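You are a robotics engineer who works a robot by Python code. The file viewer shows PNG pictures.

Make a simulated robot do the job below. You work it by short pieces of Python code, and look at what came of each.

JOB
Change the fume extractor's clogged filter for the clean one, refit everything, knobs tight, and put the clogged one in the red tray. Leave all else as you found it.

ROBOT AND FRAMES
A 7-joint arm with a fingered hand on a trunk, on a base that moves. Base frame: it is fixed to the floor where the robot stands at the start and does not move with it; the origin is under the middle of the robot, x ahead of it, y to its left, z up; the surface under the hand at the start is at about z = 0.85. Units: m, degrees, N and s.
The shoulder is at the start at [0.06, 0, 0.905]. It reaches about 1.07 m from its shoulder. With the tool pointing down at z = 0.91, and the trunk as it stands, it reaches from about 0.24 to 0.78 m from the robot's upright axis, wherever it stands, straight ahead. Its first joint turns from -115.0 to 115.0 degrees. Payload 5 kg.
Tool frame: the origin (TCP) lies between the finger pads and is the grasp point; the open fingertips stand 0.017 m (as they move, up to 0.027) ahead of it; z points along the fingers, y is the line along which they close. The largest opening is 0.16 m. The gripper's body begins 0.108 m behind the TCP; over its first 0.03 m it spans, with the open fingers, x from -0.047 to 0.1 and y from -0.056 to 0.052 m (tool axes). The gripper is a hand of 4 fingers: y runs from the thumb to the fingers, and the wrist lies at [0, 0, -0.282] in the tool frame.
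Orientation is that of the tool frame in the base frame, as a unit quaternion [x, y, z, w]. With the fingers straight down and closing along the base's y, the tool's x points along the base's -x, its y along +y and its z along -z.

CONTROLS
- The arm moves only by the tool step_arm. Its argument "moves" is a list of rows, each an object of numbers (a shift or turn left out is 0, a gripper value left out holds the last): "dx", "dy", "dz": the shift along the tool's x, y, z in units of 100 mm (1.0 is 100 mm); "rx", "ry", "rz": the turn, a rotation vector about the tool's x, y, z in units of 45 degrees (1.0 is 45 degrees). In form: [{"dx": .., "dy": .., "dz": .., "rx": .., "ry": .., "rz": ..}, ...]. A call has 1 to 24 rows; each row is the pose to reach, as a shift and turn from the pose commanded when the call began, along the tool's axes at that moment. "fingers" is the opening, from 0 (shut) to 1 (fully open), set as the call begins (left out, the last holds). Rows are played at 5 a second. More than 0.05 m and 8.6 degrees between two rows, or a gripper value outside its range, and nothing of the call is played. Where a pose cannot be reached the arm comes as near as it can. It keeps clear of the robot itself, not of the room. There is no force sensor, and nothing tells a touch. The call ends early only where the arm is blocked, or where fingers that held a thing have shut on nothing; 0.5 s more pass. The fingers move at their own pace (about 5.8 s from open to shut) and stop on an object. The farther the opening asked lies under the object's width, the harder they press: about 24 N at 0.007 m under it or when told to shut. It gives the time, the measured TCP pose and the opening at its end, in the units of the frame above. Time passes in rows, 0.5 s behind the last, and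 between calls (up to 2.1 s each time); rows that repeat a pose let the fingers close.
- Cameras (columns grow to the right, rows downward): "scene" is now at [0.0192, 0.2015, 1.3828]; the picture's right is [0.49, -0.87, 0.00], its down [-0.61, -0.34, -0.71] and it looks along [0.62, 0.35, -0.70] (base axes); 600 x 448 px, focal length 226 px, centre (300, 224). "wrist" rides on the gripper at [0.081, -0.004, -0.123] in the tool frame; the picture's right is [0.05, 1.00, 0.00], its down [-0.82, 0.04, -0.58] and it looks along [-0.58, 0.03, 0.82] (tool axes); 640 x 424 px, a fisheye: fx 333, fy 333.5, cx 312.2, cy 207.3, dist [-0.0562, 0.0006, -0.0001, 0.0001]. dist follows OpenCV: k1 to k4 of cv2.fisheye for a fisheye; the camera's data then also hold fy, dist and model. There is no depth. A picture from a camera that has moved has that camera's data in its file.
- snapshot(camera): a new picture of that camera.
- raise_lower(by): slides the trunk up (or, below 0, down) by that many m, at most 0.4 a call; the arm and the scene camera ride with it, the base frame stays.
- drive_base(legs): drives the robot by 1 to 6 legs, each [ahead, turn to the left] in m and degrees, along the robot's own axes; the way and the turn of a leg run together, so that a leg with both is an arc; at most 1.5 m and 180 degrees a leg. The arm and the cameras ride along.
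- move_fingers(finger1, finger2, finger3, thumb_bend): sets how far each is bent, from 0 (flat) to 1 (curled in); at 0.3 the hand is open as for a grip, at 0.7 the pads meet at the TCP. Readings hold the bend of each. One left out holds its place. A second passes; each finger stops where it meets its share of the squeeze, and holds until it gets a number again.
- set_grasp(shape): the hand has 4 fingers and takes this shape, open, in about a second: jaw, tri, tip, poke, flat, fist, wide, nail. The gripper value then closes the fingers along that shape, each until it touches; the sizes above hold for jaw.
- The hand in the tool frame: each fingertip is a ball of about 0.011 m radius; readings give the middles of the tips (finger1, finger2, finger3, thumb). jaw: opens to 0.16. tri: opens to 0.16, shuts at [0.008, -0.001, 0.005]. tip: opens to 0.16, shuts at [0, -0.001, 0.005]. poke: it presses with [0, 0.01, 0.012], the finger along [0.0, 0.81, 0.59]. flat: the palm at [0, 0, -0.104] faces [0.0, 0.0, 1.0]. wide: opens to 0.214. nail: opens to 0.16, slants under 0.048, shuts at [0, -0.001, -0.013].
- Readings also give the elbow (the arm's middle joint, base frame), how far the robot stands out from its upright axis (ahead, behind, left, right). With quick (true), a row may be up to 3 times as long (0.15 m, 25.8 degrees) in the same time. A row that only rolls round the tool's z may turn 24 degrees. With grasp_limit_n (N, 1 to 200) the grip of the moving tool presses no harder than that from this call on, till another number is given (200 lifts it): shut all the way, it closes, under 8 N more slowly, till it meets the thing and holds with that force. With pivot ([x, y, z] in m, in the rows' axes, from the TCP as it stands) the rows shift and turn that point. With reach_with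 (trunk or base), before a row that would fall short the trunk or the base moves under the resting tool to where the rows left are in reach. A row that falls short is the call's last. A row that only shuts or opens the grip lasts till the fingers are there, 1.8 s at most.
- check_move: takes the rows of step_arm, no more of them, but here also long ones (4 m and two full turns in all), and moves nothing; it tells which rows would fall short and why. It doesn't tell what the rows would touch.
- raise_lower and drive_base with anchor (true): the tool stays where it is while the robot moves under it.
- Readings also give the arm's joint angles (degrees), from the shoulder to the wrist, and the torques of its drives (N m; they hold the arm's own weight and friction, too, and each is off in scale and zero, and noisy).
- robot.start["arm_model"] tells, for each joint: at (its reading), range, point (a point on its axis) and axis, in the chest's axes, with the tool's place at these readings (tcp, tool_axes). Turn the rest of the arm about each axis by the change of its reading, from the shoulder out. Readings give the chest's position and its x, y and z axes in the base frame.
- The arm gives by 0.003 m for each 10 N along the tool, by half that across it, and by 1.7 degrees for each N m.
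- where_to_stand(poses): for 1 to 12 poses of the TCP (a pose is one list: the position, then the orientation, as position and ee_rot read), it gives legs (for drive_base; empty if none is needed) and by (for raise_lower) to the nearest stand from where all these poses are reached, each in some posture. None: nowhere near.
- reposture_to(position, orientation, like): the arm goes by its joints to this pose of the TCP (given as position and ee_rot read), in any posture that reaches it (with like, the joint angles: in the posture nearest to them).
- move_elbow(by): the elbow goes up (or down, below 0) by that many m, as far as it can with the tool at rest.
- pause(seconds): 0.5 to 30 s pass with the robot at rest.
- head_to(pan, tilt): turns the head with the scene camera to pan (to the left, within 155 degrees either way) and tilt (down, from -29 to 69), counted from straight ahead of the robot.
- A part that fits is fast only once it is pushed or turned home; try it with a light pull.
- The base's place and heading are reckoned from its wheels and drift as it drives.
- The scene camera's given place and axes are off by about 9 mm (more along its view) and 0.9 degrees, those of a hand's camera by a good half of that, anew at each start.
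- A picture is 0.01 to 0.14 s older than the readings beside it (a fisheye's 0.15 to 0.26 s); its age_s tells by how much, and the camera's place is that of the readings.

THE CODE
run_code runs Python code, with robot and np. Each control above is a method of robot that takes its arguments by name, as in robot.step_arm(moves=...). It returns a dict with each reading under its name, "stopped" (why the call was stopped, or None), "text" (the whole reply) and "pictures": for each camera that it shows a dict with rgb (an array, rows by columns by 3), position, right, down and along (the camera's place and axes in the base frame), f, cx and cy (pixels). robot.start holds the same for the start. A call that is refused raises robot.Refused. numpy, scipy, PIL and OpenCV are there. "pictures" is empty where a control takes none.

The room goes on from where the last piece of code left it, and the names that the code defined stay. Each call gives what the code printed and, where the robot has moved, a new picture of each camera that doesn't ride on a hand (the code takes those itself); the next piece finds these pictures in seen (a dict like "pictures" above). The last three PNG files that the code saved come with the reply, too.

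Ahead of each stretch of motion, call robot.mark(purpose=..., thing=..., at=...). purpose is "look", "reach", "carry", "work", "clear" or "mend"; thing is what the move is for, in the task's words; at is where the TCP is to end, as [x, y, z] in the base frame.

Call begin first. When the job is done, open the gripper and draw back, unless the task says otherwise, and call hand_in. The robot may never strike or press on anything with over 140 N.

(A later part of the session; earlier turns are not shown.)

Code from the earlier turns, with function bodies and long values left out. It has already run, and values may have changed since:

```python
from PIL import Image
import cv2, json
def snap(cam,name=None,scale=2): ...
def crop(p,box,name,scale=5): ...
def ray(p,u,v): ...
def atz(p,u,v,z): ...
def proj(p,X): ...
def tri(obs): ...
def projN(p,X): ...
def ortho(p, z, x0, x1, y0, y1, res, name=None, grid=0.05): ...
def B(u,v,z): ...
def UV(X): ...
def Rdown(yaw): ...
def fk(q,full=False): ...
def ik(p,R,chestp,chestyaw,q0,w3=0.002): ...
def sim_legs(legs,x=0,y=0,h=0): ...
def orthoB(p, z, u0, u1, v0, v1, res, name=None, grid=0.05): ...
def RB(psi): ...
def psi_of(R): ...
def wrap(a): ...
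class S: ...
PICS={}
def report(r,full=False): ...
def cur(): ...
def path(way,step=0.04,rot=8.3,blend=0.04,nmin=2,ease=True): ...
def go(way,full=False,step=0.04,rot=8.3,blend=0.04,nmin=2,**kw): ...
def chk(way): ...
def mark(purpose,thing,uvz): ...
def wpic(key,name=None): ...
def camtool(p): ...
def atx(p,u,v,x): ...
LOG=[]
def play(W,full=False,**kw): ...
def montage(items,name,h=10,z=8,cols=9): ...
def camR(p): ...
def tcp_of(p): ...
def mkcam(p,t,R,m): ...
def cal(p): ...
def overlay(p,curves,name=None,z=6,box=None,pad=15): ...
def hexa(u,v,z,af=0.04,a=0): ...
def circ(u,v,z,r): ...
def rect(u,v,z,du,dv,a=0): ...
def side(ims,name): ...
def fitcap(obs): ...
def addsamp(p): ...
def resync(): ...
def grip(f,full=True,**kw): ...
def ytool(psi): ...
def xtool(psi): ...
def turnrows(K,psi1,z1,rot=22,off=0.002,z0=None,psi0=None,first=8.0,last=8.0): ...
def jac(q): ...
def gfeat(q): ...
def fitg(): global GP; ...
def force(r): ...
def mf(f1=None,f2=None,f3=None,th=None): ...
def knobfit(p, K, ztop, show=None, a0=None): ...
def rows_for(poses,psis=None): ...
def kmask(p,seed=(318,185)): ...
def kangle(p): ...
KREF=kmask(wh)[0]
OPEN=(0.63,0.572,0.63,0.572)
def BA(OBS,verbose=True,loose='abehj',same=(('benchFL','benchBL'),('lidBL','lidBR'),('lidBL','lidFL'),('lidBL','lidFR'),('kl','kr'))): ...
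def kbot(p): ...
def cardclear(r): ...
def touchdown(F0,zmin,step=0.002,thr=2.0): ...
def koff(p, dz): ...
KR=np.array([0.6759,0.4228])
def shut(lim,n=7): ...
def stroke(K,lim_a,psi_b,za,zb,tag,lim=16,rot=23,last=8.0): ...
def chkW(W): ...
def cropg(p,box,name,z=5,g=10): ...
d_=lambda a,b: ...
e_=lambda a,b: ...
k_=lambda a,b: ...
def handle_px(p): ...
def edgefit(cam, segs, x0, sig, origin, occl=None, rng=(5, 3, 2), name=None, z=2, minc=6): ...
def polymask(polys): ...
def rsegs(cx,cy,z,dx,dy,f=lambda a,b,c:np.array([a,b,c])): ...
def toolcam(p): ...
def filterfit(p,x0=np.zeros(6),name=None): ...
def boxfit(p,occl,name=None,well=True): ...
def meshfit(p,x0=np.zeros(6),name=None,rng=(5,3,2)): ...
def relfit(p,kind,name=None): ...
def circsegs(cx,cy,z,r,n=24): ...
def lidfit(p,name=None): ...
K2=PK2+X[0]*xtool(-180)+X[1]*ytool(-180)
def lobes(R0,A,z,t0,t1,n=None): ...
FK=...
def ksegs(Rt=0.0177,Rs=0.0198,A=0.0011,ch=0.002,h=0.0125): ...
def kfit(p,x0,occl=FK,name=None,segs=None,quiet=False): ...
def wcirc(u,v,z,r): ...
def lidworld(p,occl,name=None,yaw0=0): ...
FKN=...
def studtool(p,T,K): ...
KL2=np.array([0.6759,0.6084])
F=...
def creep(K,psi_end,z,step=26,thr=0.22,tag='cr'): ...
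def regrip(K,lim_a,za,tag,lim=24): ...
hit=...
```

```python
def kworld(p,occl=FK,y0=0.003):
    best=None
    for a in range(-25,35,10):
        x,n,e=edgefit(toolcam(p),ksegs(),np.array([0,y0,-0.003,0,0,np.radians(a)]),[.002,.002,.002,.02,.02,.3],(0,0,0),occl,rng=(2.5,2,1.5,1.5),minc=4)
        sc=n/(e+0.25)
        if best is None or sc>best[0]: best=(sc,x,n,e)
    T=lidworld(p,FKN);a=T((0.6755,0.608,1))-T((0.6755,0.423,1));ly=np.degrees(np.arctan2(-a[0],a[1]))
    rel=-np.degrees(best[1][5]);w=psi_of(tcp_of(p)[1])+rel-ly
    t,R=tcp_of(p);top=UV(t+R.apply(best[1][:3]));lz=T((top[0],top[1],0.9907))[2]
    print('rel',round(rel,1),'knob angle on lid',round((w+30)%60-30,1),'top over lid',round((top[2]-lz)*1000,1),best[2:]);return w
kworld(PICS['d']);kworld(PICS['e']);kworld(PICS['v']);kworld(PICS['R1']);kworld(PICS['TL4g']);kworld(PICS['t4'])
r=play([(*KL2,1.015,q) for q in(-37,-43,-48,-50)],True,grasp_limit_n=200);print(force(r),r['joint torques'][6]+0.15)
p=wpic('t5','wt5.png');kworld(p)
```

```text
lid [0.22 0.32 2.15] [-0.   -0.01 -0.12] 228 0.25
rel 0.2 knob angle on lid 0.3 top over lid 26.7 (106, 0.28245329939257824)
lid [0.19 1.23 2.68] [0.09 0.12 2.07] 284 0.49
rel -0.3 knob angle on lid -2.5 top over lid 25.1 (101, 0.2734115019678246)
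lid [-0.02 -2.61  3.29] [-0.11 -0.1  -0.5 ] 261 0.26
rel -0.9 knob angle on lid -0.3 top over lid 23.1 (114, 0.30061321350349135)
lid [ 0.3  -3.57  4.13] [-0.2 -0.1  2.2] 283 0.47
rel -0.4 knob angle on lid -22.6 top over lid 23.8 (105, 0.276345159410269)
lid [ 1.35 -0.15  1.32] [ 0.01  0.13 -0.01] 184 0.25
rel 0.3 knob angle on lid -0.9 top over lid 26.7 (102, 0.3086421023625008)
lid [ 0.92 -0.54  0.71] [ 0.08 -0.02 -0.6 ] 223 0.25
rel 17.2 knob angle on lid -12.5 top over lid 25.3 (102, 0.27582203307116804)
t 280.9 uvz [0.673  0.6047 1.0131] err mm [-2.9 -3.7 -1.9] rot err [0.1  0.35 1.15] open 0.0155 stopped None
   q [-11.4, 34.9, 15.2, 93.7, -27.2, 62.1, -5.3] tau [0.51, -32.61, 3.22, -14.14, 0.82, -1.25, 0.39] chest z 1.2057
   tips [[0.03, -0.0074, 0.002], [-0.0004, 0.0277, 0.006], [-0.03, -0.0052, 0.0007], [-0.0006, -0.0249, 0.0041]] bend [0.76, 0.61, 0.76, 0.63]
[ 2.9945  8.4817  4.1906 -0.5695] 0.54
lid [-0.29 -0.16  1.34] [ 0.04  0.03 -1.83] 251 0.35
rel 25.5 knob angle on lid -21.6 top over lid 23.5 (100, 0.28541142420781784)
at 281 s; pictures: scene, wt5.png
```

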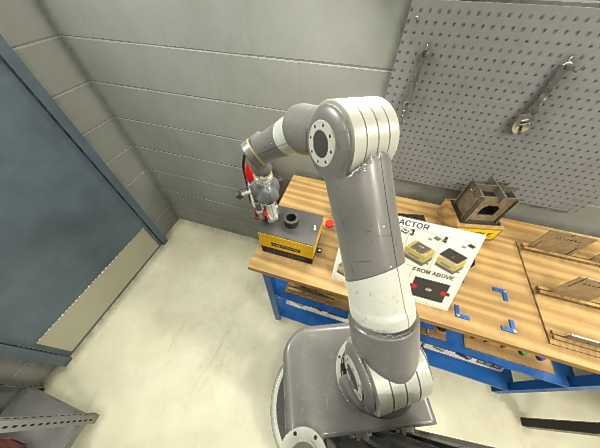

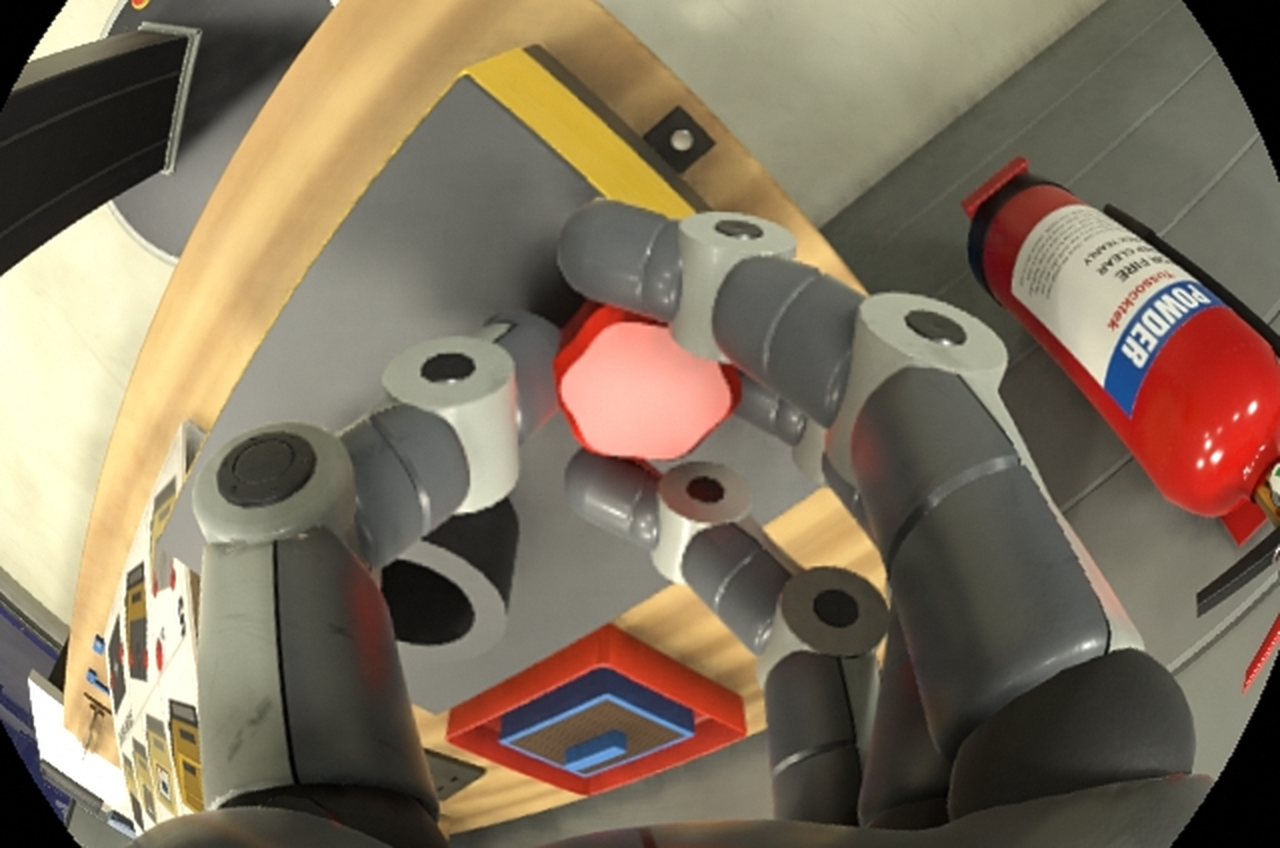

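```python
r=play([(*KL2,1.0145,q) for q in(-55,-60,-64,-65)],True);print(force(r),r['joint torques'][6]+0.15)
p=wpic('t6','wt6.png');kworld(p)
```

```text
t 281.9 uvz [0.6725 0.6084 1.0118] err mm [-3.4  0.  -2.7] rot err [ 0.25 -0.07  1.03] open 0.0156 stopped None
   q [-14.0, 34.5, 11.9, 93.9, -24.6, 61.1, 8.7] tau [2.4, -32.75, -1.0, -13.49, -0.19, -1.28, 0.29] chest z 1.2051
   tips [[0.0299, -0.0032, 0.0025], [0.0004, 0.0269, 0.0062], [-0.03, -0.0052, 0.0007], [0.0001, -0.0257, 0.0042]] bend [0.75, 0.62, 0.76, 0.63]
[ 5.8421  4.1964  3.6079 -0.496 ] 0.43999999999999995
lid [0.72 1.61 2.32] [ 0.13  0.13 -1.46] 281 0.49
rel 28.3 knob angle on lid 25.9 top over lid 25.6 (69, 0.3663927981103735)
at 282 s; pictures: scene, wt6.png
```

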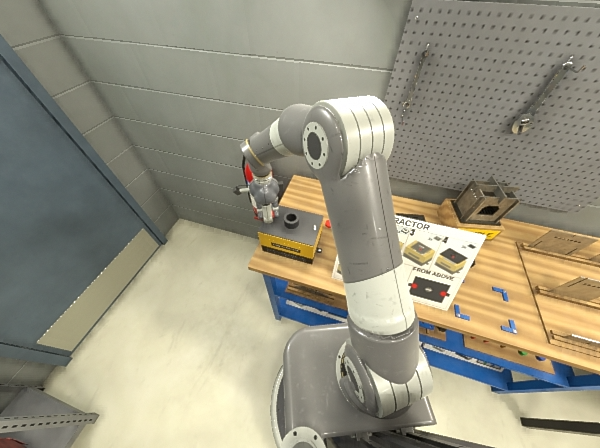

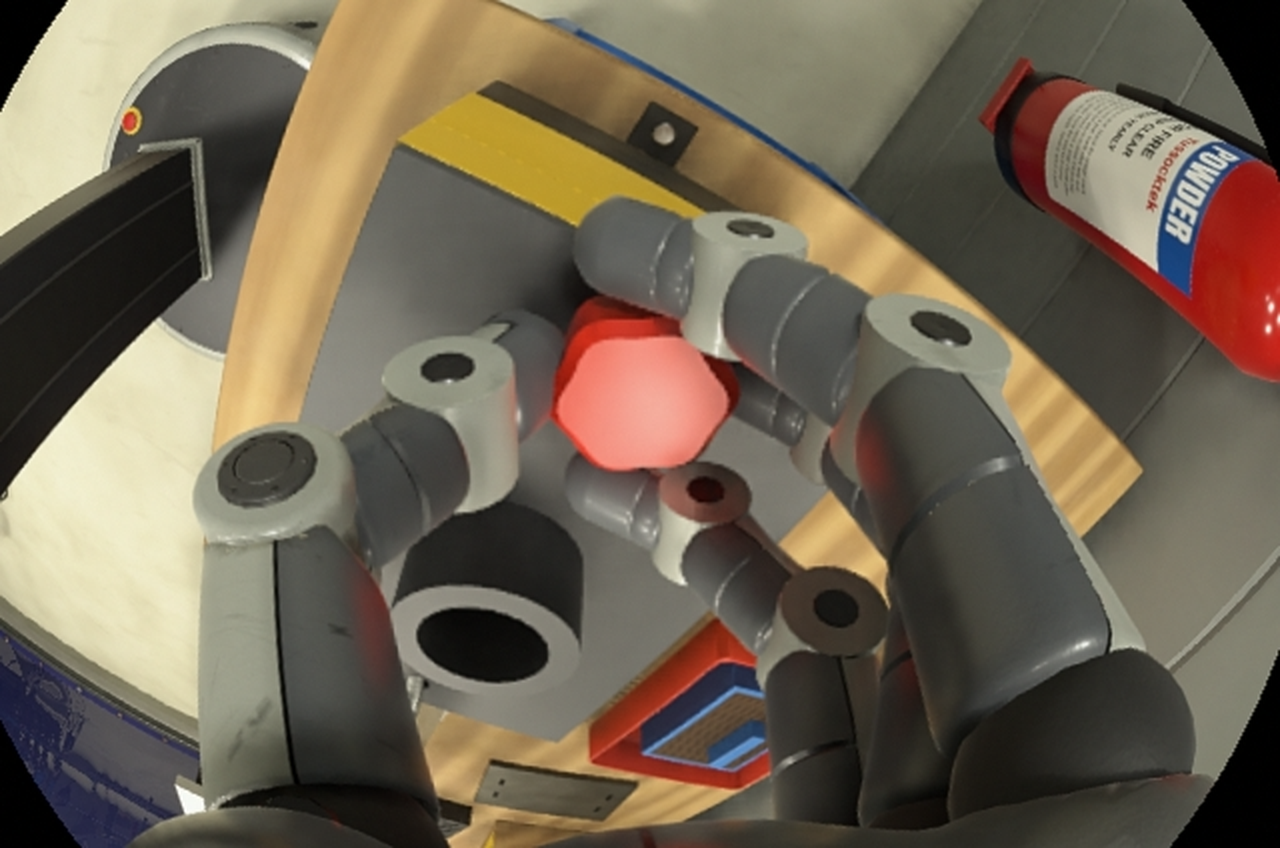

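```python
print(cur())
p=wpic('t7','t7.png')
s=snap('scene'); crop(s,(230,150,360,280),'sc.png',6)
```

```text
[  0.6759   0.6084   1.0145 -65.    ]
at 282 s; pictures: t7.png, sc.png
```

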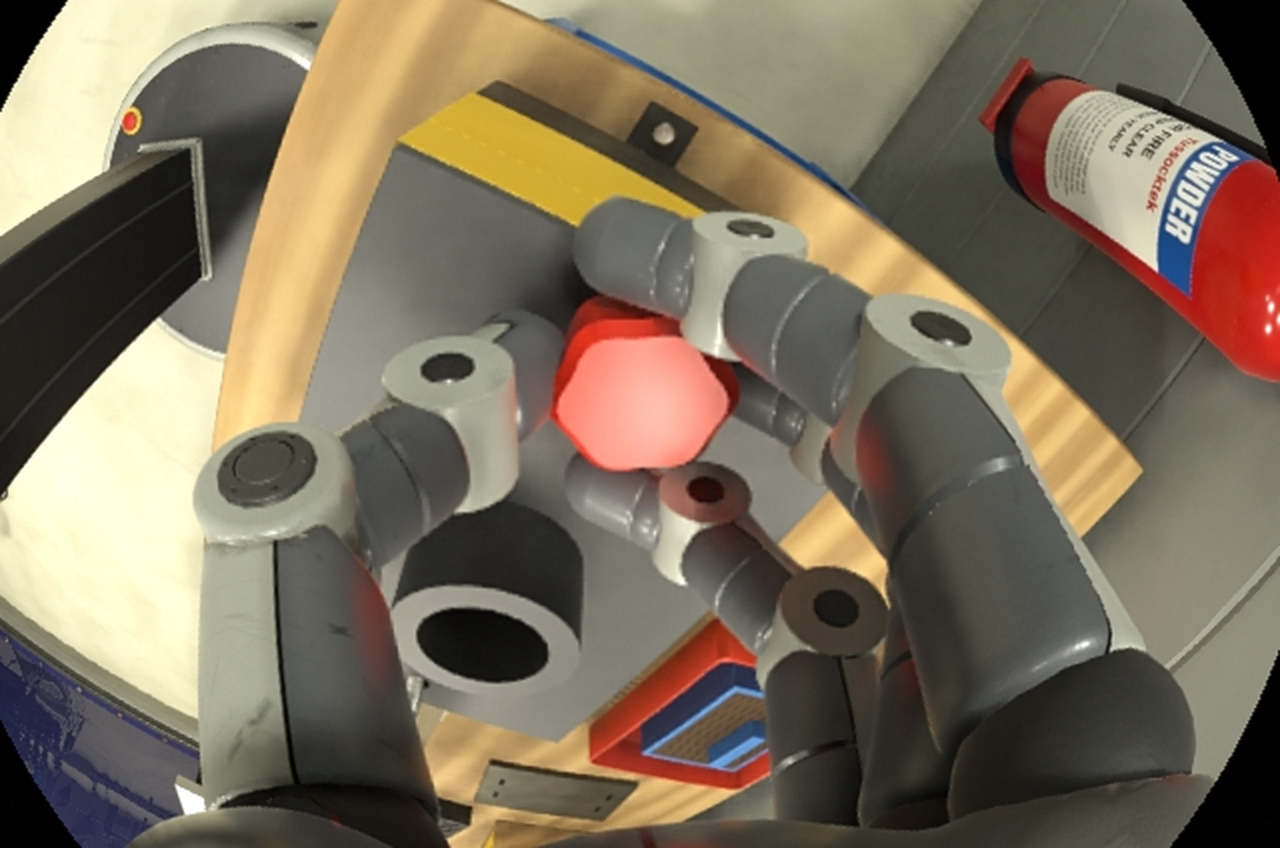

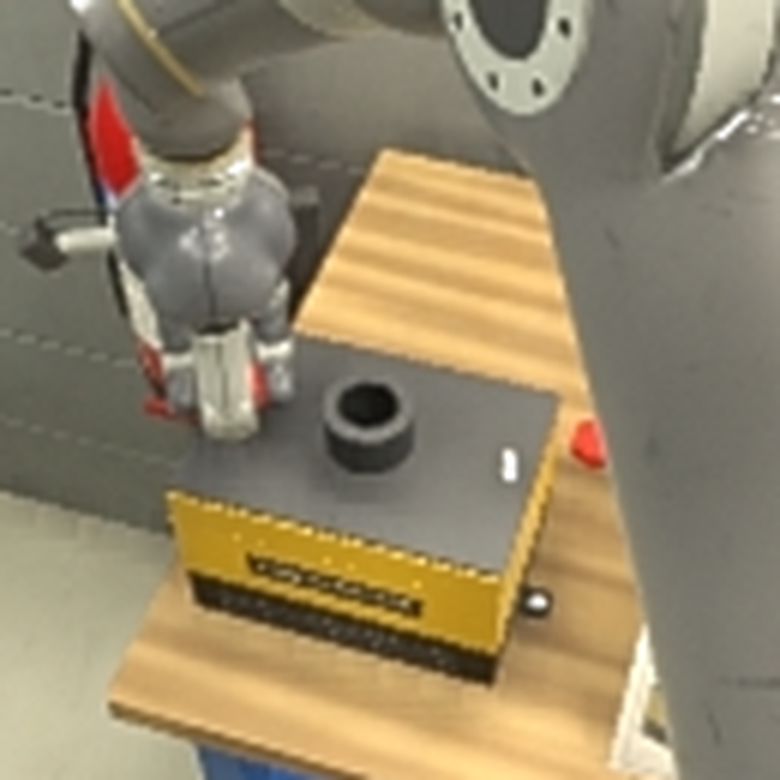

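```python
mark('clear','left knob',cur())
r=mf(*OPEN)
p=wpic('t8','t8.png')
print(kworld(p,None,0)); print(kangle(p))
x,hub,im=kfit(p,[0,0,-0.002,0,0,-np.radians(kangle(p))],occl=None)
Image.fromarray(im).save('kf.png')
print(list(PICS.keys()))
```

```text
t 283.1 uvz [0.676  0.6089 1.0155] err mm [0.1 0.5 1. ] rot err [0.32 0.18 0.27] open 0.0517 stopped None
   q [-14.1, 34.6, 11.7, 93.3, -24.7, 61.8, 9.0] tau [2.02, -29.77, -0.01, -9.35, -0.18, 0.25, -0.07] chest z 1.2052
   tips [[0.0303, 0.0201, 0.005], [-0.0003, 0.0365, 0.0057], [-0.03, 0.0212, 0.006], [0.0009, -0.0389, 0.0047]] bend [0.65, 0.57, 0.65, 0.57]
   F [ 0.4 -0.2  1.1 -0.1]
lid [1.08 0.97 3.59] [ 0.12  0.13 -0.72] 288 0.52
rel -21.5 knob angle on lid -25.4 top over lid 27.1 (151, 0.37836570176073836)
-85.41840084758265
-21.79555143599111
knob top [ 0.57  0.67 -3.06] rot [  2.  -10.6  22.8] hub [-3.82 -1.13 22.  ] 158 0.53
['a', 'b', '0', '1', '2', 'c', 'd', 'e', 'f', 'g', 'h', 'i', 'j', 'L3o', 'L3', 'k', 'l', 'm', 'n', 'o', 'p', 'q', 'r', 'r2', 's', 't', 'u', 'v', 'R1', 'R2o', 'R2g', 'R2', 'R3r', 'R3o', 'R3g', 'R3', 'R4r', 'R4o', 'R4g', 'R4', 'o2', 'p2', 'q2', 's2', 'x', 'y', 'z', 'A', 'B', 'C', 'D', 'E', 'F', 'G', 'H', 'I', 'J', 'K', 'L', 'M', 'N', 'O', 'P', 'Q0', 'Q', 'R', 'S', 'T', 'U', 'V', 'W', 'X', 'Y', 'Z', 'a2', 'b2', 'c2', 'd2', 'e2', 'f2', 'f3', 'g2', 'h2', 'i2', 'j2', 'k2', 'l2', 'm2', 'n2', 'o3', 'p3', 'q3', 'r3', 's3', 'TL2r', 'TL2o', 'TL2g', 'TL2', 'TL3r', 'TL3o', 'TL3g', 'TL3', 't3', 'TL4r', 'TL4o', 'TL4g', 't4', 't5', 't6', 't7', 't8']
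at 283 s; pictures: scene, t8.png, kf.png
```

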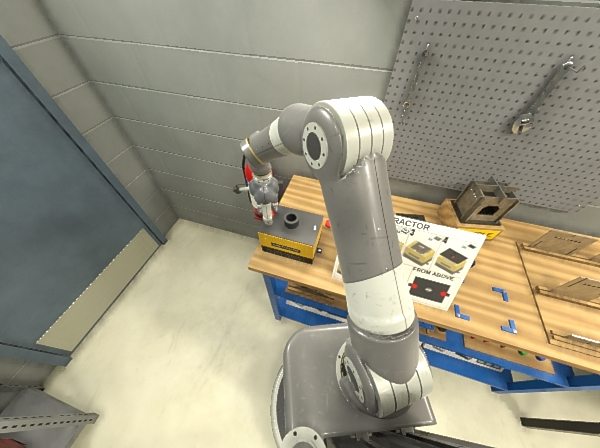

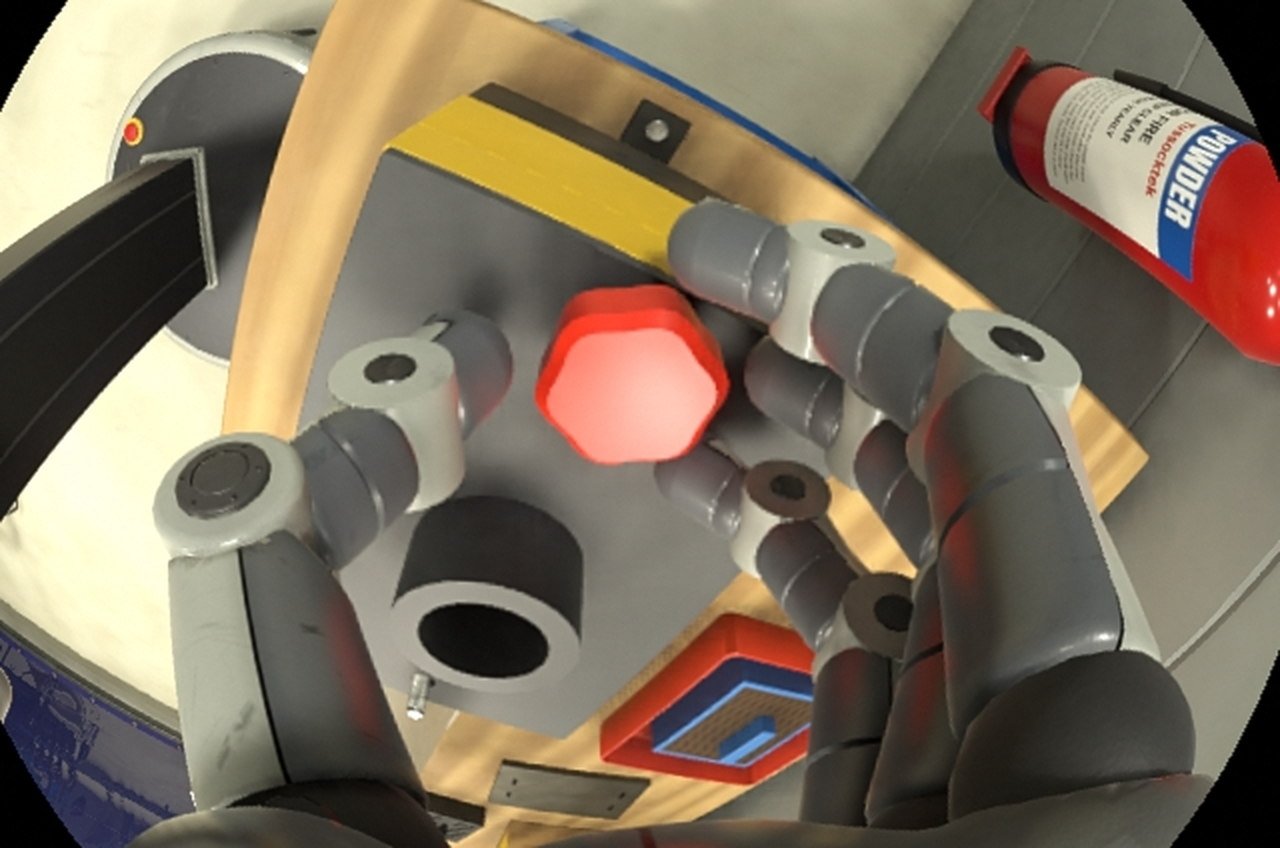

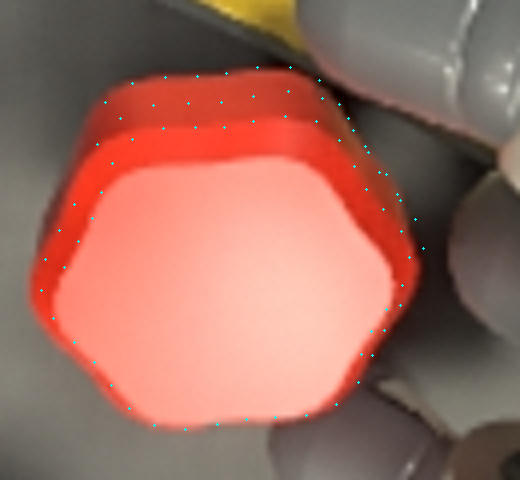

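```python
for k in ['a','b','0','1','2','c','d','e','f','g','t','u','v','t8']:
    p=PICS[k]
    try:
        t,R=tcp_of(p);print(k,np.round(UV(t),4),round(psi_of(R),1))
    except Exception as e: print(k,e)
for i,(w,r) in enumerate(LOG):
    if i<22 or i>len(LOG)-16:
        print(i,np.round(w,4),r.get('time'),'tau7',round(r['joint torques'][6]+0.15,2),'open',r.get('opening'))
print(list(LOG[-1][1].keys()))
```

```text
a [0.6673 0.6012 1.2206] -90.2
b [0.6735 0.6034 1.0867] -180.1
0 [0.6255 0.0717 1.1426] -19.4
1 [0.6251 0.0726 1.441 ] -19.2
2 [0.6264 0.6368 1.4413] 22.3
c [0.6763 0.6081 1.0172] -180.0
d [0.676  0.611  1.0183] -180.0
e [0.6724 0.6071 1.0176] -60.1
f [0.6794 0.6079 1.019 ] 90.1
g [0.6772 0.6083 1.0205] 90.1
t [0.6753 0.4217 1.0556] 120.0
u [0.6767 0.4227 1.0154] 120.1
v [0.6771 0.4235 1.0158] 120.1
t8 [0.6754 0.6082 1.0149] -64.7
0 [   0.672    0.602    1.085 -180.   ] 17.3 tau7 -0.1 open 0.0631
1 [   0.6755    0.6079    1.018  -180.    ] 18.6 tau7 0.22 open 0.0526
2 [   0.6755    0.6079    1.018  -180.    ] 22.1 tau7 -0.01 open 0.0188
3 [  0.6755   0.6079   1.018  -60.    ] 24.3 tau7 0.02 open 0.0186
4 [ 0.6775  0.6079  1.021  90.    ] 26.4 tau7 -0.03 open 0.0168
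5 [ 0.6775  0.6079  1.021  90.    ] 27.6 tau7 0.14 open 0.0506
6 [   0.6755    0.6079    1.0195 -210.    ] 31.1 tau7 -0.03 open 0.0545
7 [   0.6755    0.6079    1.0195 -210.    ] 32.3 tau7 -0.02 open 0.0427
8 [   0.6755    0.6079    1.0195 -210.    ] 33.6 tau7 -0.06 open 0.0472
9 [   0.6755    0.6079    1.0195 -210.    ] 34.3 tau7 -0.02 open 0.0303
10 [  0.6757   0.608    1.0232 120.    ] 38.2 tau7 -0.06 open 0.0307
11 [  0.6757   0.608    1.0232 120.    ] 39.2 tau7 0.12 open 0.0564
12 [   0.6757    0.608     1.02   -240.    ] 43.1 tau7 0.02 open 0.0555
13 [   0.6757    0.608     1.02   -240.    ] 43.8 tau7 0.02 open 0.0361
14 [  0.6757   0.608    1.0238 120.    ] 47.9 tau7 -0.03 open 0.0311
15 [  0.6757   0.608    1.0285 120.    ] 48.8 tau7 0.03 open 0.0313
16 [  0.6757   0.608    1.07   120.    ] 50.0 tau7 0.05 open 0.0302
17 [  0.6757   0.608    1.07   120.    ] 50.9 tau7 -0.03 open 0.0548
18 [   0.6757    0.608     1.0185 -197.5   ] 54.6 tau7 -0.07 open 0.0548
19 [   0.6757    0.608     1.0185 -197.5   ] 56.5 tau7 -0.05 open 0.0216
20 [  0.6757   0.608    1.0222 120.    ] 60.1 tau7 0.0 open 0.0176
21 [  0.6757   0.608    1.028  120.    ] 60.7 tau7 -0.08 open 0.0177
113 [  0.6759   0.6084   1.0165 119.9554] 262.7 tau7 0.04 open 0.0553
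114 [  0.6759   0.6084   1.0165 119.9554] 264.5 tau7 -0.09 open 0.0208
115 [   0.6759    0.6084    1.0153 -165.    ] 267.7 tau7 0.02 open 0.0182
116 [   0.6759    0.6084    1.015  -191.    ] 268.5 tau7 0.0 open 0.0182
117 [   0.6759    0.6084    1.015  -217.    ] 269.2 tau7 0.04 open 0.0182
118 [   0.6759    0.6084    1.015  -243.    ] 270.0 tau7 0.07 open 0.018
119 [   0.6759    0.6084    1.015  -243.    ] 271.3 tau7 0.21 open 0.0536
120 [ 0.6759  0.6084  1.0155 58.9704] 274.7 tau7 0.0 open 0.0554
121 [ 0.6759  0.6084  1.0155 58.9704] 276.7 tau7 -0.07 open 0.0211
122 [ 0.6759  0.6084  1.015  28.9704] 277.7 tau7 0.06 open 0.02
123 [ 0.6759  0.6084  1.015  -1.0296] 278.7 tau7 0.19 open 0.0177
124 [  0.6759   0.6084   1.015  -31.0296] 279.8 tau7 0.31 open 0.017
125 [  0.6759   0.6084   1.015  -50.    ] 280.9 tau7 0.54 open 0.0155
126 [  0.6759   0.6084   1.0145 -65.    ] 281.9 tau7 0.44 open 0.0156
127 [  0.6759   0.6084   1.0145 -65.    ] 283.1 tau7 0.08 open 0.0517
['stopped', 'text', 'time', 'position', 'ee_rot', 'opening', 'shape', 'bend', 'fingertips', 'joint angles', 'joint torques', 'elbow', 'trunk travel left (down, up)', 'robot x, y, heading', 'stands out', 'chest position', 'chest axes', 'head pan, tilt', 'pictures']
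at 283 s; pictures: none, as the robot has not moved
```

```python
p=wpic('t9')
for k in ['c','u','t9']:
    print(k); 
    try:
        print(kworld(PICS[k],None,0), kangle(PICS[k]))
    except Exception as e: print('err',e)
ims=[cv2.resize(PICS[k]['rgb'][110:260,240:400],None,fx=3,fy=3,interpolation=cv2.INTER_CUBIC) for k in ['c','u','t9']]
Image.fromarray(np.hstack(ims)).save('cmp.png')
s=snap('scene'); crop(s,(380,205,500,320),'card.png',8)
```

```text
c
lid [ 0.5   0.16 -0.65] [ 0.03  0.04 -0.04] 222 0.25
rel -0.2 knob angle on lid -0.2 top over lid 28.1 (166, 0.4394967214730371)
-180.17847976562564 -0.8200245114638919
u
lid [ 1.02 -2.02  0.64] [-0.1  -0.08 -0.58] 250 0.47
rel 0.0 knob angle on lid 0.7 top over lid 26.7 (164, 0.4279316041773259)
120.70647461493306 -0.33410359692431807
t9
lid [1.06 0.96 3.6 ] [ 0.12  0.12 -0.71] 287 0.51
rel -21.3 knob angle on lid -25.3 top over lid 27.1 (152, 0.3616356773283277)
-85.3013692376931 -21.847867260377097
at 283 s; pictures: cmp.png, card.png
```

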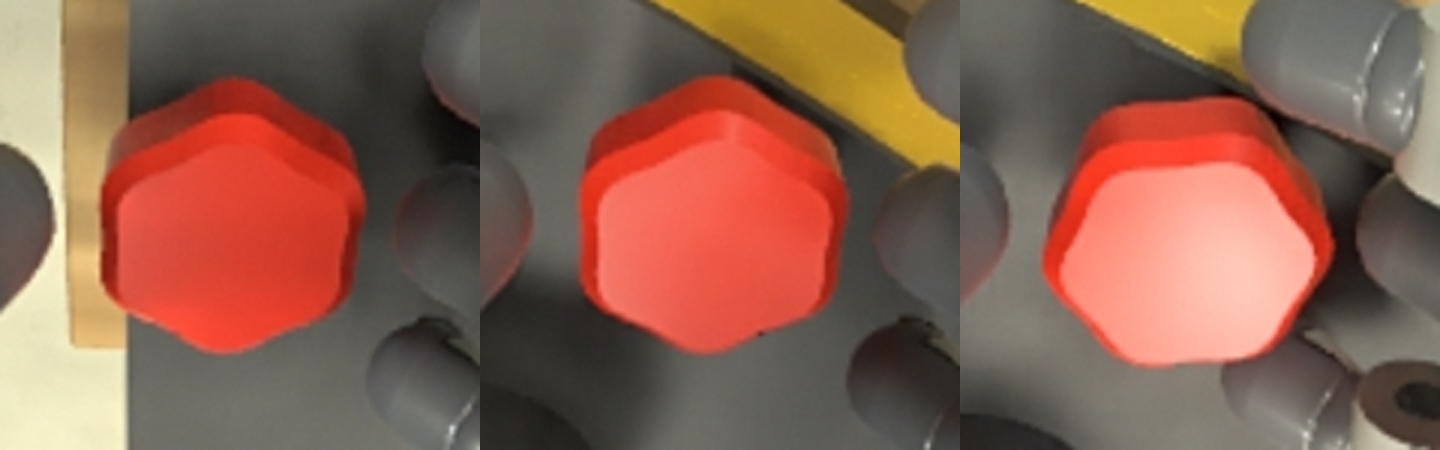

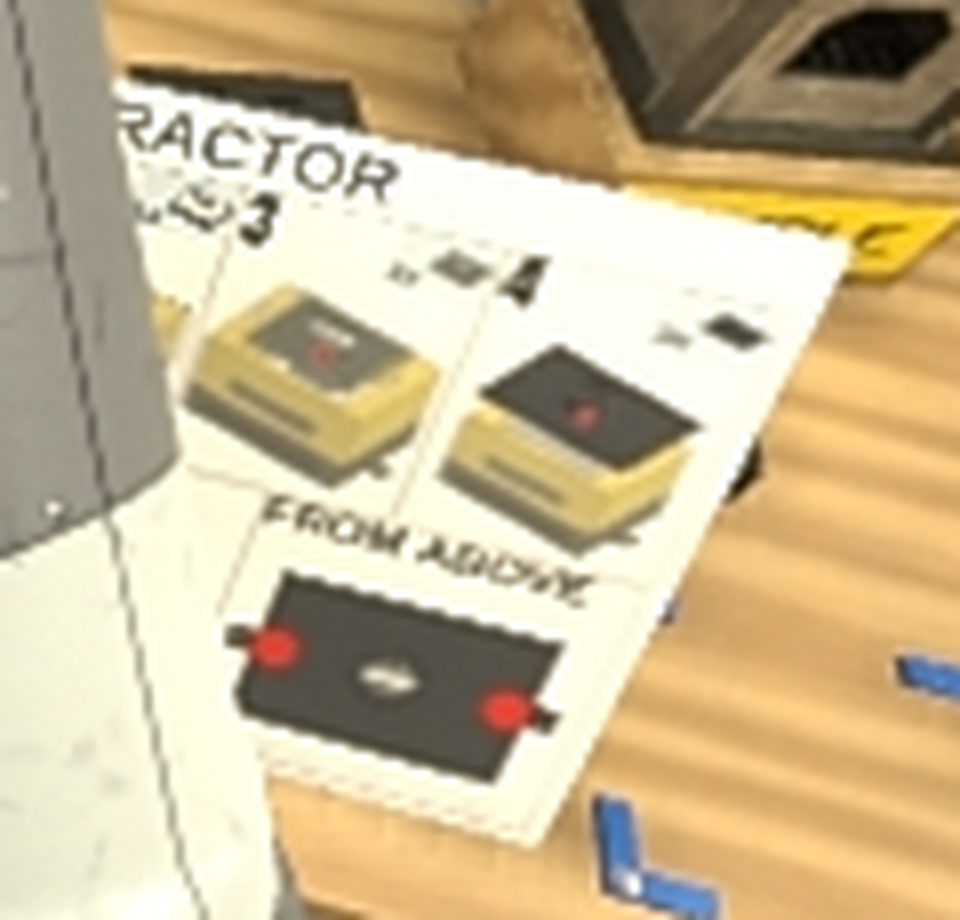

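```python
for k in ['c','u','R2o','R3o','R4o','TL2r','TL2o','TL3r','TL3o','TL4r','TL4o','t4','t5','t9']:
    p=PICS[k];t,R=tcp_of(p);print(k,np.round(UV(t),4),round(psi_of(R),1),end=' ');lidworld(p,FKN)
lidworld(PICS['t9'],FKN,name='lidfit.png')
print(K2,KR,KREF)
```

```text
c [0.6763 0.6081 1.0172] -180.0 lid [ 0.5   0.16 -0.65] [ 0.03  0.04 -0.04] 222 0.25
u [0.6767 0.4227 1.0154] 120.1 lid [ 1.02 -2.02  0.64] [-0.1  -0.08 -0.58] 250 0.47
R2o [0.676  0.4222 1.0159] 100.0 lid [ 0.92 -2.97  3.02] [-0.15 -0.11 -0.9 ] 279 0.49
R3o [0.6756 0.423  1.0173] 121.3 lid [ 1.34 -1.63  2.27] [-0.1  -0.06 -1.92] 250 0.49
R4o [0.6751 0.4225 1.0185] 100.0 lid [ 0.37 -2.92  3.07] [-0.21 -0.14 -0.95] 276 0.5
TL2r [0.678  0.61   1.0205] 120.0 lid [1.45 0.49 1.71] [ 0.03 -0.06 -0.27] 198 0.24
TL2o [0.675  0.6081 1.0174] 116.8 lid [0.08 0.59 1.26] [-0.01 -0.01  1.73] 174 0.23
TL3r [0.6753 0.6069 1.0156] 120.1 lid [ 1.07 -0.58  1.32] [ 0.03 -0.07 -0.26] 194 0.25
TL3o [0.6751 0.6072 1.0152] 120.4 lid [ 1.14 -0.81  0.11] [ 0.02 -0.06  0.13] 192 0.25
TL4r [0.6756 0.6084 1.0147] 117.3 lid [1.42 0.09 1.11] [ 0.03 -0.05 -0.29] 186 0.24
TL4o [0.6757 0.6085 1.0149] 59.2 lid [ 0.91 -0.05  1.78] [0.   0.15 0.41] 176 0.24
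t4 [0.676  0.6046 1.013 ] -30.3 lid [ 0.92 -0.54  0.71] [ 0.08 -0.02 -0.6 ] 223 0.25
t5 [0.6732 0.6046 1.0124] -48.9 lid [-0.29 -0.16  1.34] [ 0.04  0.03 -1.83] 251 0.35
t9 [0.6754 0.6082 1.0149] -64.7 lid [1.06 0.96 3.6 ] [ 0.12  0.12 -0.71] 287 0.51
lid [1.06 0.96 3.6 ] [ 0.12  0.12 -0.71] 287 0.51
[0.8149 0.3831] [0.6759 0.4228] [317.1829 180.0703]
at 283 s; pictures: lidfit.png
```

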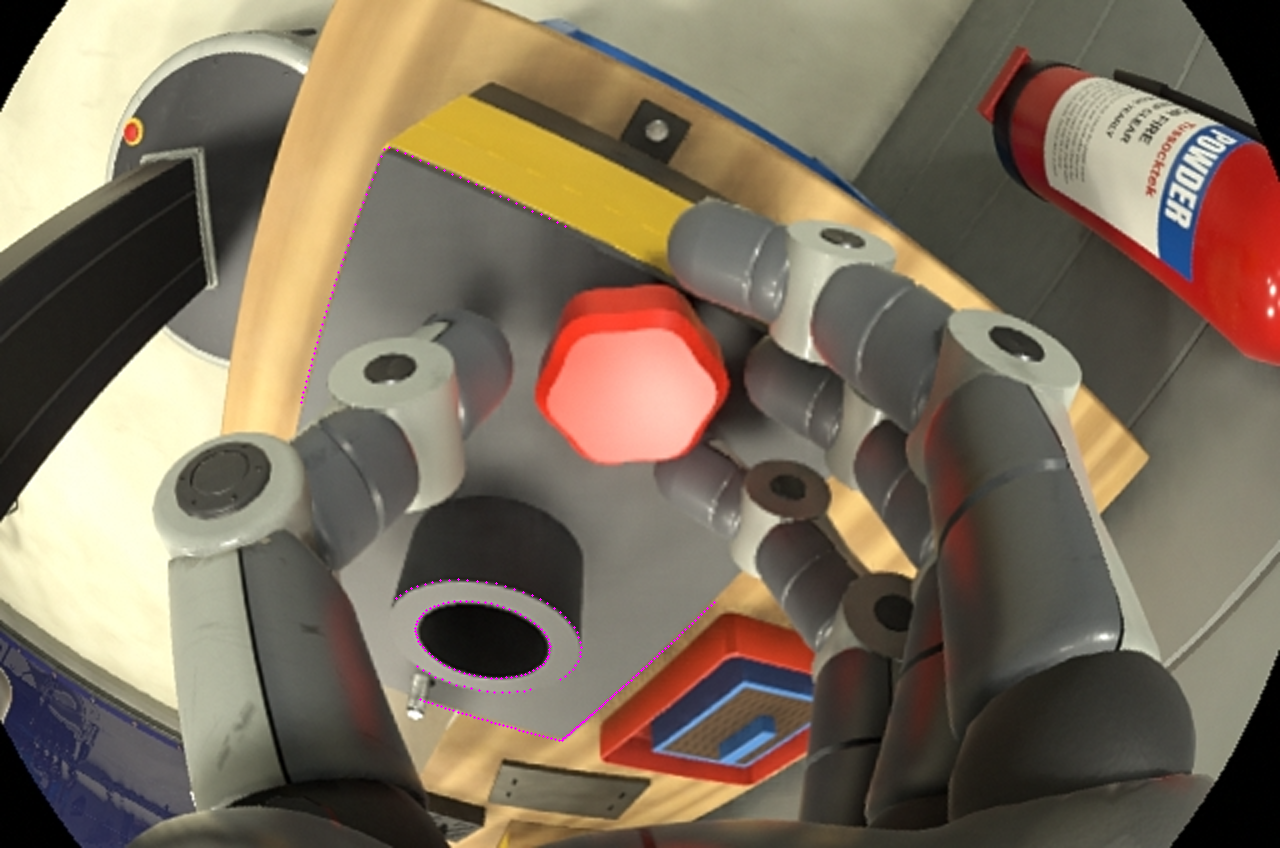

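```python
for i,(w,r) in enumerate(LOG):
    if 96<i<113 or 36<i<48:
        print(i,np.round(w,4),r.get('time'),'j',np.round(r['joint angles']),'open',r.get('opening'),'F',np.round(force(r),1))
way=[(*KL2,1.08,-65),(K2[0],K2[1]+0.001,1.08,-180),(K2[0],K2[1]+0.001,0.925,-180)]
W=path(way,step=0.04,rot=8.3,blend=0.035);print(np.round(W,3));chkW(W[:24])
```

```text
37 [   0.6759    0.4228    1.018  -238.4618] 97.0 j [-37.  24. -35. 115.   5.  54. 147.] open 0.0206 F [-3.6 -2.4  1.  -0. ]
38 [  0.6759   0.4228   1.0218 106.    ] 100.9 j [  23.   24.   34.  115.  -32.   54. -166.] open 0.0198 F [-4.7 -0.8  7.  -0.1]
39 [  0.6759   0.4228   1.0218 106.    ] 102.2 j [  23.   24.   34.  115.  -32.   54. -166.] open 0.0529 F [ 0.1 -0.3  0.5 -0.1]
40 [   0.6759    0.4228    1.019  -259.8657] 106.3 j [-42.  26. -42. 116.   9.  55. 164.] open 0.0547 F [-0.2 -0.  -0.8  0. ]
41 [   0.6759    0.4228    1.019  -259.8657] 108.1 j [-42.  26. -42. 115.   9.  55. 164.] open 0.0228 F [-4.  -1.4  1.6  0. ]
42 [0.6759 0.4228 1.0228 0.    ] 111.1 j [  4.  20.  12. 115. -20.  53. -70.] open 0.0207 F [-0.   3.7  1.3 -0. ]
43 [0.6759 0.4228 1.0285 0.    ] 111.7 j [  4.  20.  12. 115. -20.  54. -71.] open 0.0204 F [-1.7  3.5  2.5  0.1]
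44 [0.6759 0.4228 1.056  0.    ] 113.0 j [  4.  17.  13. 114. -20.  58. -72.] open 0.0203 F [-0.2  0.   1.3  0. ]
45 [   0.815    0.386    0.878 -180.   ] 116.9 j [-11.  48. -19.  95.   9.  47.  81.] open 0.0187 F [ 0.6 -0.3  0.   0. ]
46 [   0.815     0.386     0.8735 -180.    ] 117.5 j [-11.  49. -18.  94.  10.  47.  81.] open 0.0187 F [ 0.9  0.1 -2.3 -0.1]
47 [   0.815     0.386     0.8735 -180.    ] 119.0 j [-11.  49. -18.  94.  10.  47.  81.] open 0.0528 F [ 0. -0. -0.  0.]
97 [  0.6753   0.5128   1.03   -90.25  ] 222.8 j [ -7.  25.  10. 106. -21.  58.  27.] open 0.0416 F [0.5 0.3 2.4 0. ]
98 [  0.6753   0.5128   1.0115 -90.25  ] 223.9 j [ -7.  27.  10. 106. -21.  55.  28.] open 0.0416 F [-1.  -0.8 -2.  -0.1]
99 [  0.6753   0.5128   1.0128 -90.25  ] 225.1 j [ -7.  27.  10. 106. -21.  55.  28.] open 0.0748 F [ 1.3 -0.3 -0.8 -0.1]
100 [   0.72     0.505    1.085 -135.   ] 227.0 j [-12.  25.   1.  97. -19.  69.  60.] open 0.0742 F [ 0.3 -0.4  1.5  0. ]
101 [   0.8242    0.4758    0.874  -180.    ] 230.1 j [-9. 52. -7. 84. -5. 52. 97.] open 0.0517 F [ 0.1 -0.3  0.1 -0. ]
102 [   0.8242    0.4758    0.874  -180.    ] 233.9 j [-9. 52. -7. 84. -5. 52. 97.] open 0.0199 F [-0.1 -0.1 -0.7  0. ]
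103 [  0.6783   0.6095   1.043  120.    ] 239.0 j [  11.   42.   49.   91.  -56.   74. -161.] open 0.017 F [ 0.1  0.2 -1.2 -0.1]
104 [  0.6796   0.6112   1.029  120.    ] 240.2 j [  10.   43.   48.   91.  -56.   73. -160.] open 0.017 F [ 1.   0.6 -1.4 -0.1]
105 [  0.6796   0.6112   1.017  120.    ] 241.3 j [  10.   44.   48.   92.  -56.   72. -159.] open 0.017 F [ 0.8  1.3 -4.8  0. ]
106 [   0.6785    0.6099    1.0158 -240.    ] 246.2 j [-41.  37. -25.  92.   1.  64. 164.] open 0.0171 F [ 0.4  0.2 -3.7 -0. ]
107 [   0.6785    0.6099    1.0205 -240.    ] 246.8 j [-41.  36. -25.  92.   1.  64. 164.] open 0.0166 F [-2.3 -1.   5.1 -0. ]
108 [   0.6785    0.6099    1.0205 -240.    ] 248.1 j [-41.  36. -25.  92.   1.  64. 164.] open 0.0478 F [ 0.1 -0.1  0.2 -0. ]
109 [  0.6759   0.6084   1.0175 116.5361] 251.9 j [  10.   43.   46.   93.  -54.   70. -156.] open 0.0558 F [ 0.5 -1.  -1.1 -0.1]
110 [  0.6759   0.6084   1.0175 116.5361] 253.7 j [   9.   43.   46.   93.  -54.   70. -156.] open 0.0222 F [-3.4 -2.6  1.3  0.1]
111 [   0.6759    0.6084    1.016  -240.    ] 257.6 j [-42.  37. -26.  93.   1.  64. 164.] open 0.0213 F [-3.6 -2.7 -0.5 -0.1]
112 [   0.6759    0.6084    1.016  -240.    ] 258.9 j [-42.  37. -26.  93.   2.  64. 164.] open 0.0543 F [-0.8 -0.6 -0.7  0. ]
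[[   0.676    0.608    1.034  -65.   ]
 [   0.679    0.603    1.07   -67.964]
 [   0.689    0.587    1.079  -75.929]
 [   0.699    0.572    1.08   -83.895]
 [   0.708    0.556    1.08   -91.86 ]
 [   0.718    0.54     1.08   -99.825]
 [   0.728    0.525    1.08  -107.79 ]
 [   0.737    0.509    1.08  -115.756]
 [   0.747    0.494    1.08  -123.721]
 [   0.757    0.478    1.08  -131.686]
 [   0.766    0.463    1.08  -139.652]
 [   0.776    0.447    1.08  -147.617]
 [   0.785    0.432    1.08  -155.582]
 [   0.795    0.416    1.08  -163.547]
 [   0.805    0.401    1.078 -171.513]
 [   0.814    0.386    1.059 -179.163]
 [   0.815    0.384    1.021 -180.   ]
 [   0.815    0.384    0.983 -180.   ]
 [   0.815    0.384    0.944 -180.   ]
 [   0.815    0.384    0.925 -180.   ]]
20 every row is in reach
at 283 s; pictures: scene
```

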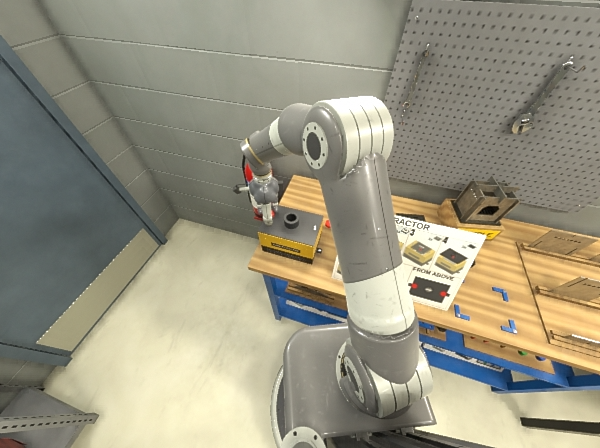

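```python
mark('reach','right knob',(K2[0],K2[1]+0.001,0.874))
way=[(*KL2,1.08,-65),(K2[0],K2[1]+0.001,1.08,-180),(K2[0],K2[1]+0.001,0.905,-180)]
W=path(way,step=0.04,rot=8.3,blend=0.035)
r=play(W,True,fingers=0.052/0.16,grasp_limit_n=16);print(np.round(force(r),1))
p=wpic('k5','k5.png');p=wpic('k5','k5.png')
c,a,h=kmask(p);print(c,a)
z=UV(tcp_of(p)[0])[2]
print(koff(p,z-0.868), UV(tcp_of(p)[0]))
```

```text
t 287.6 uvz [0.8149 0.3828 0.9041] err mm [-0.  -1.4 -0.9] rot err [0.36 0.06 0.04] open 0.0521 stopped None
   q [-5.6, 44.5, -11.9, 95.1, 0.2, 48.5, 87.0] tau [1.58, -30.66, -3.33, -7.53, -0.23, 0.32, -0.08] chest z 1.2053
   tips [[0.0296, 0.0365, 0.0066], [-0.0003, 0.0365, 0.0057], [-0.029, 0.0359, 0.0064], [0.0009, -0.0389, 0.0047]] bend [0.57, 0.57, 0.57, 0.57]
[-0.  -0.2 -0.2 -0.1]
[317.0433 152.1966] 4661.0
(array([ 0.0009, -0.0007]), array([0.0009, 0.0007])) [0.815  0.3838 0.9045]
at 288 s; pictures: scene, k5.png
```

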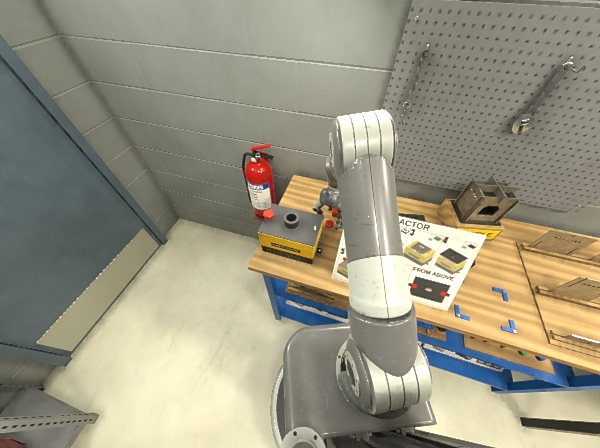

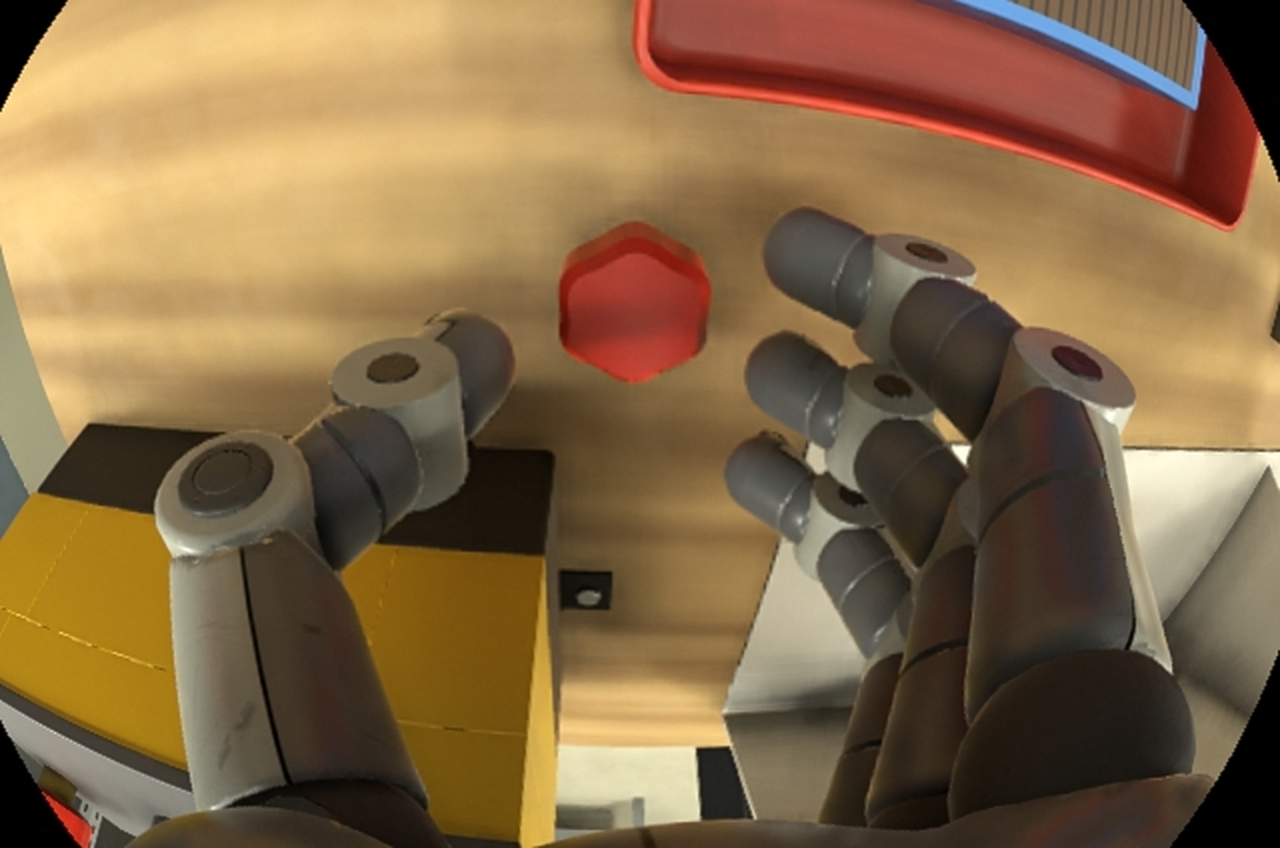

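```python
r=go([(0.8152,0.3841,0.8745,-180)],True,step=0.02);print(np.round(force(r),1))
p=wpic('k6');print(kmask(p)[:2],kangle(p))
r=shut(16,8)
p=wpic('k7','k7.png');print(kbot(p))
x,hub,im=kfit(p,[0,0.003,-0.002,0,0,0]);Image.fromarray(im).save('kf.png')
```

```text
t 288.3 uvz [0.8148 0.3849 0.8742] err mm [-0.4  0.8 -0.3] rot err [0.36 0.06 0.15] open 0.0521 stopped None
   q [-5.2, 47.6, -11.3, 94.7, 1.8, 45.4, 87.3] tau [2.13, -31.39, -3.09, -7.43, -0.12, 0.26, -0.11] chest z 1.2053
   tips [[0.0296, 0.0365, 0.0066], [-0.0003, 0.0365, 0.0057], [-0.029, 0.0359, 0.0064], [0.0009, -0.0389, 0.0047]] bend [0.57, 0.57, 0.57, 0.57]
[ 0.3  0.1 -0.3 -0.1]
(array([319.093 , 180.7469]), 6367.0) 1.2472523850696098
t 292.1 uvz [0.8147 0.385  0.8746] err mm [-0.5  0.9  0.1] rot err [0.36 0.06 0.15] open 0.0178 stopped None
   q [-5.2, 47.6, -11.4, 94.8, 1.9, 45.3, 87.3] tau [1.85, -31.4, -2.99, -7.09, -0.22, 0.29, -0.19] chest z 1.2053
   tips [[0.0306, -0.0009, 0.005], [0.0001, 0.0322, 0.0071], [-0.0298, 0.0007, 0.0033], [-0.0003, -0.0252, 0.0033]] bend [0.74, 0.59, 0.74, 0.63]
   F [-0.1  0.  -0.2  0. ]
[283.5 367.5 228.5]
knob top [ 0.28  2.29 -1.08] rot [-5.4 -2.5 -6.2] hub [-0.72  4.74 24.28] 91 0.29
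at 292 s; pictures: scene, k7.png, kf.png
```

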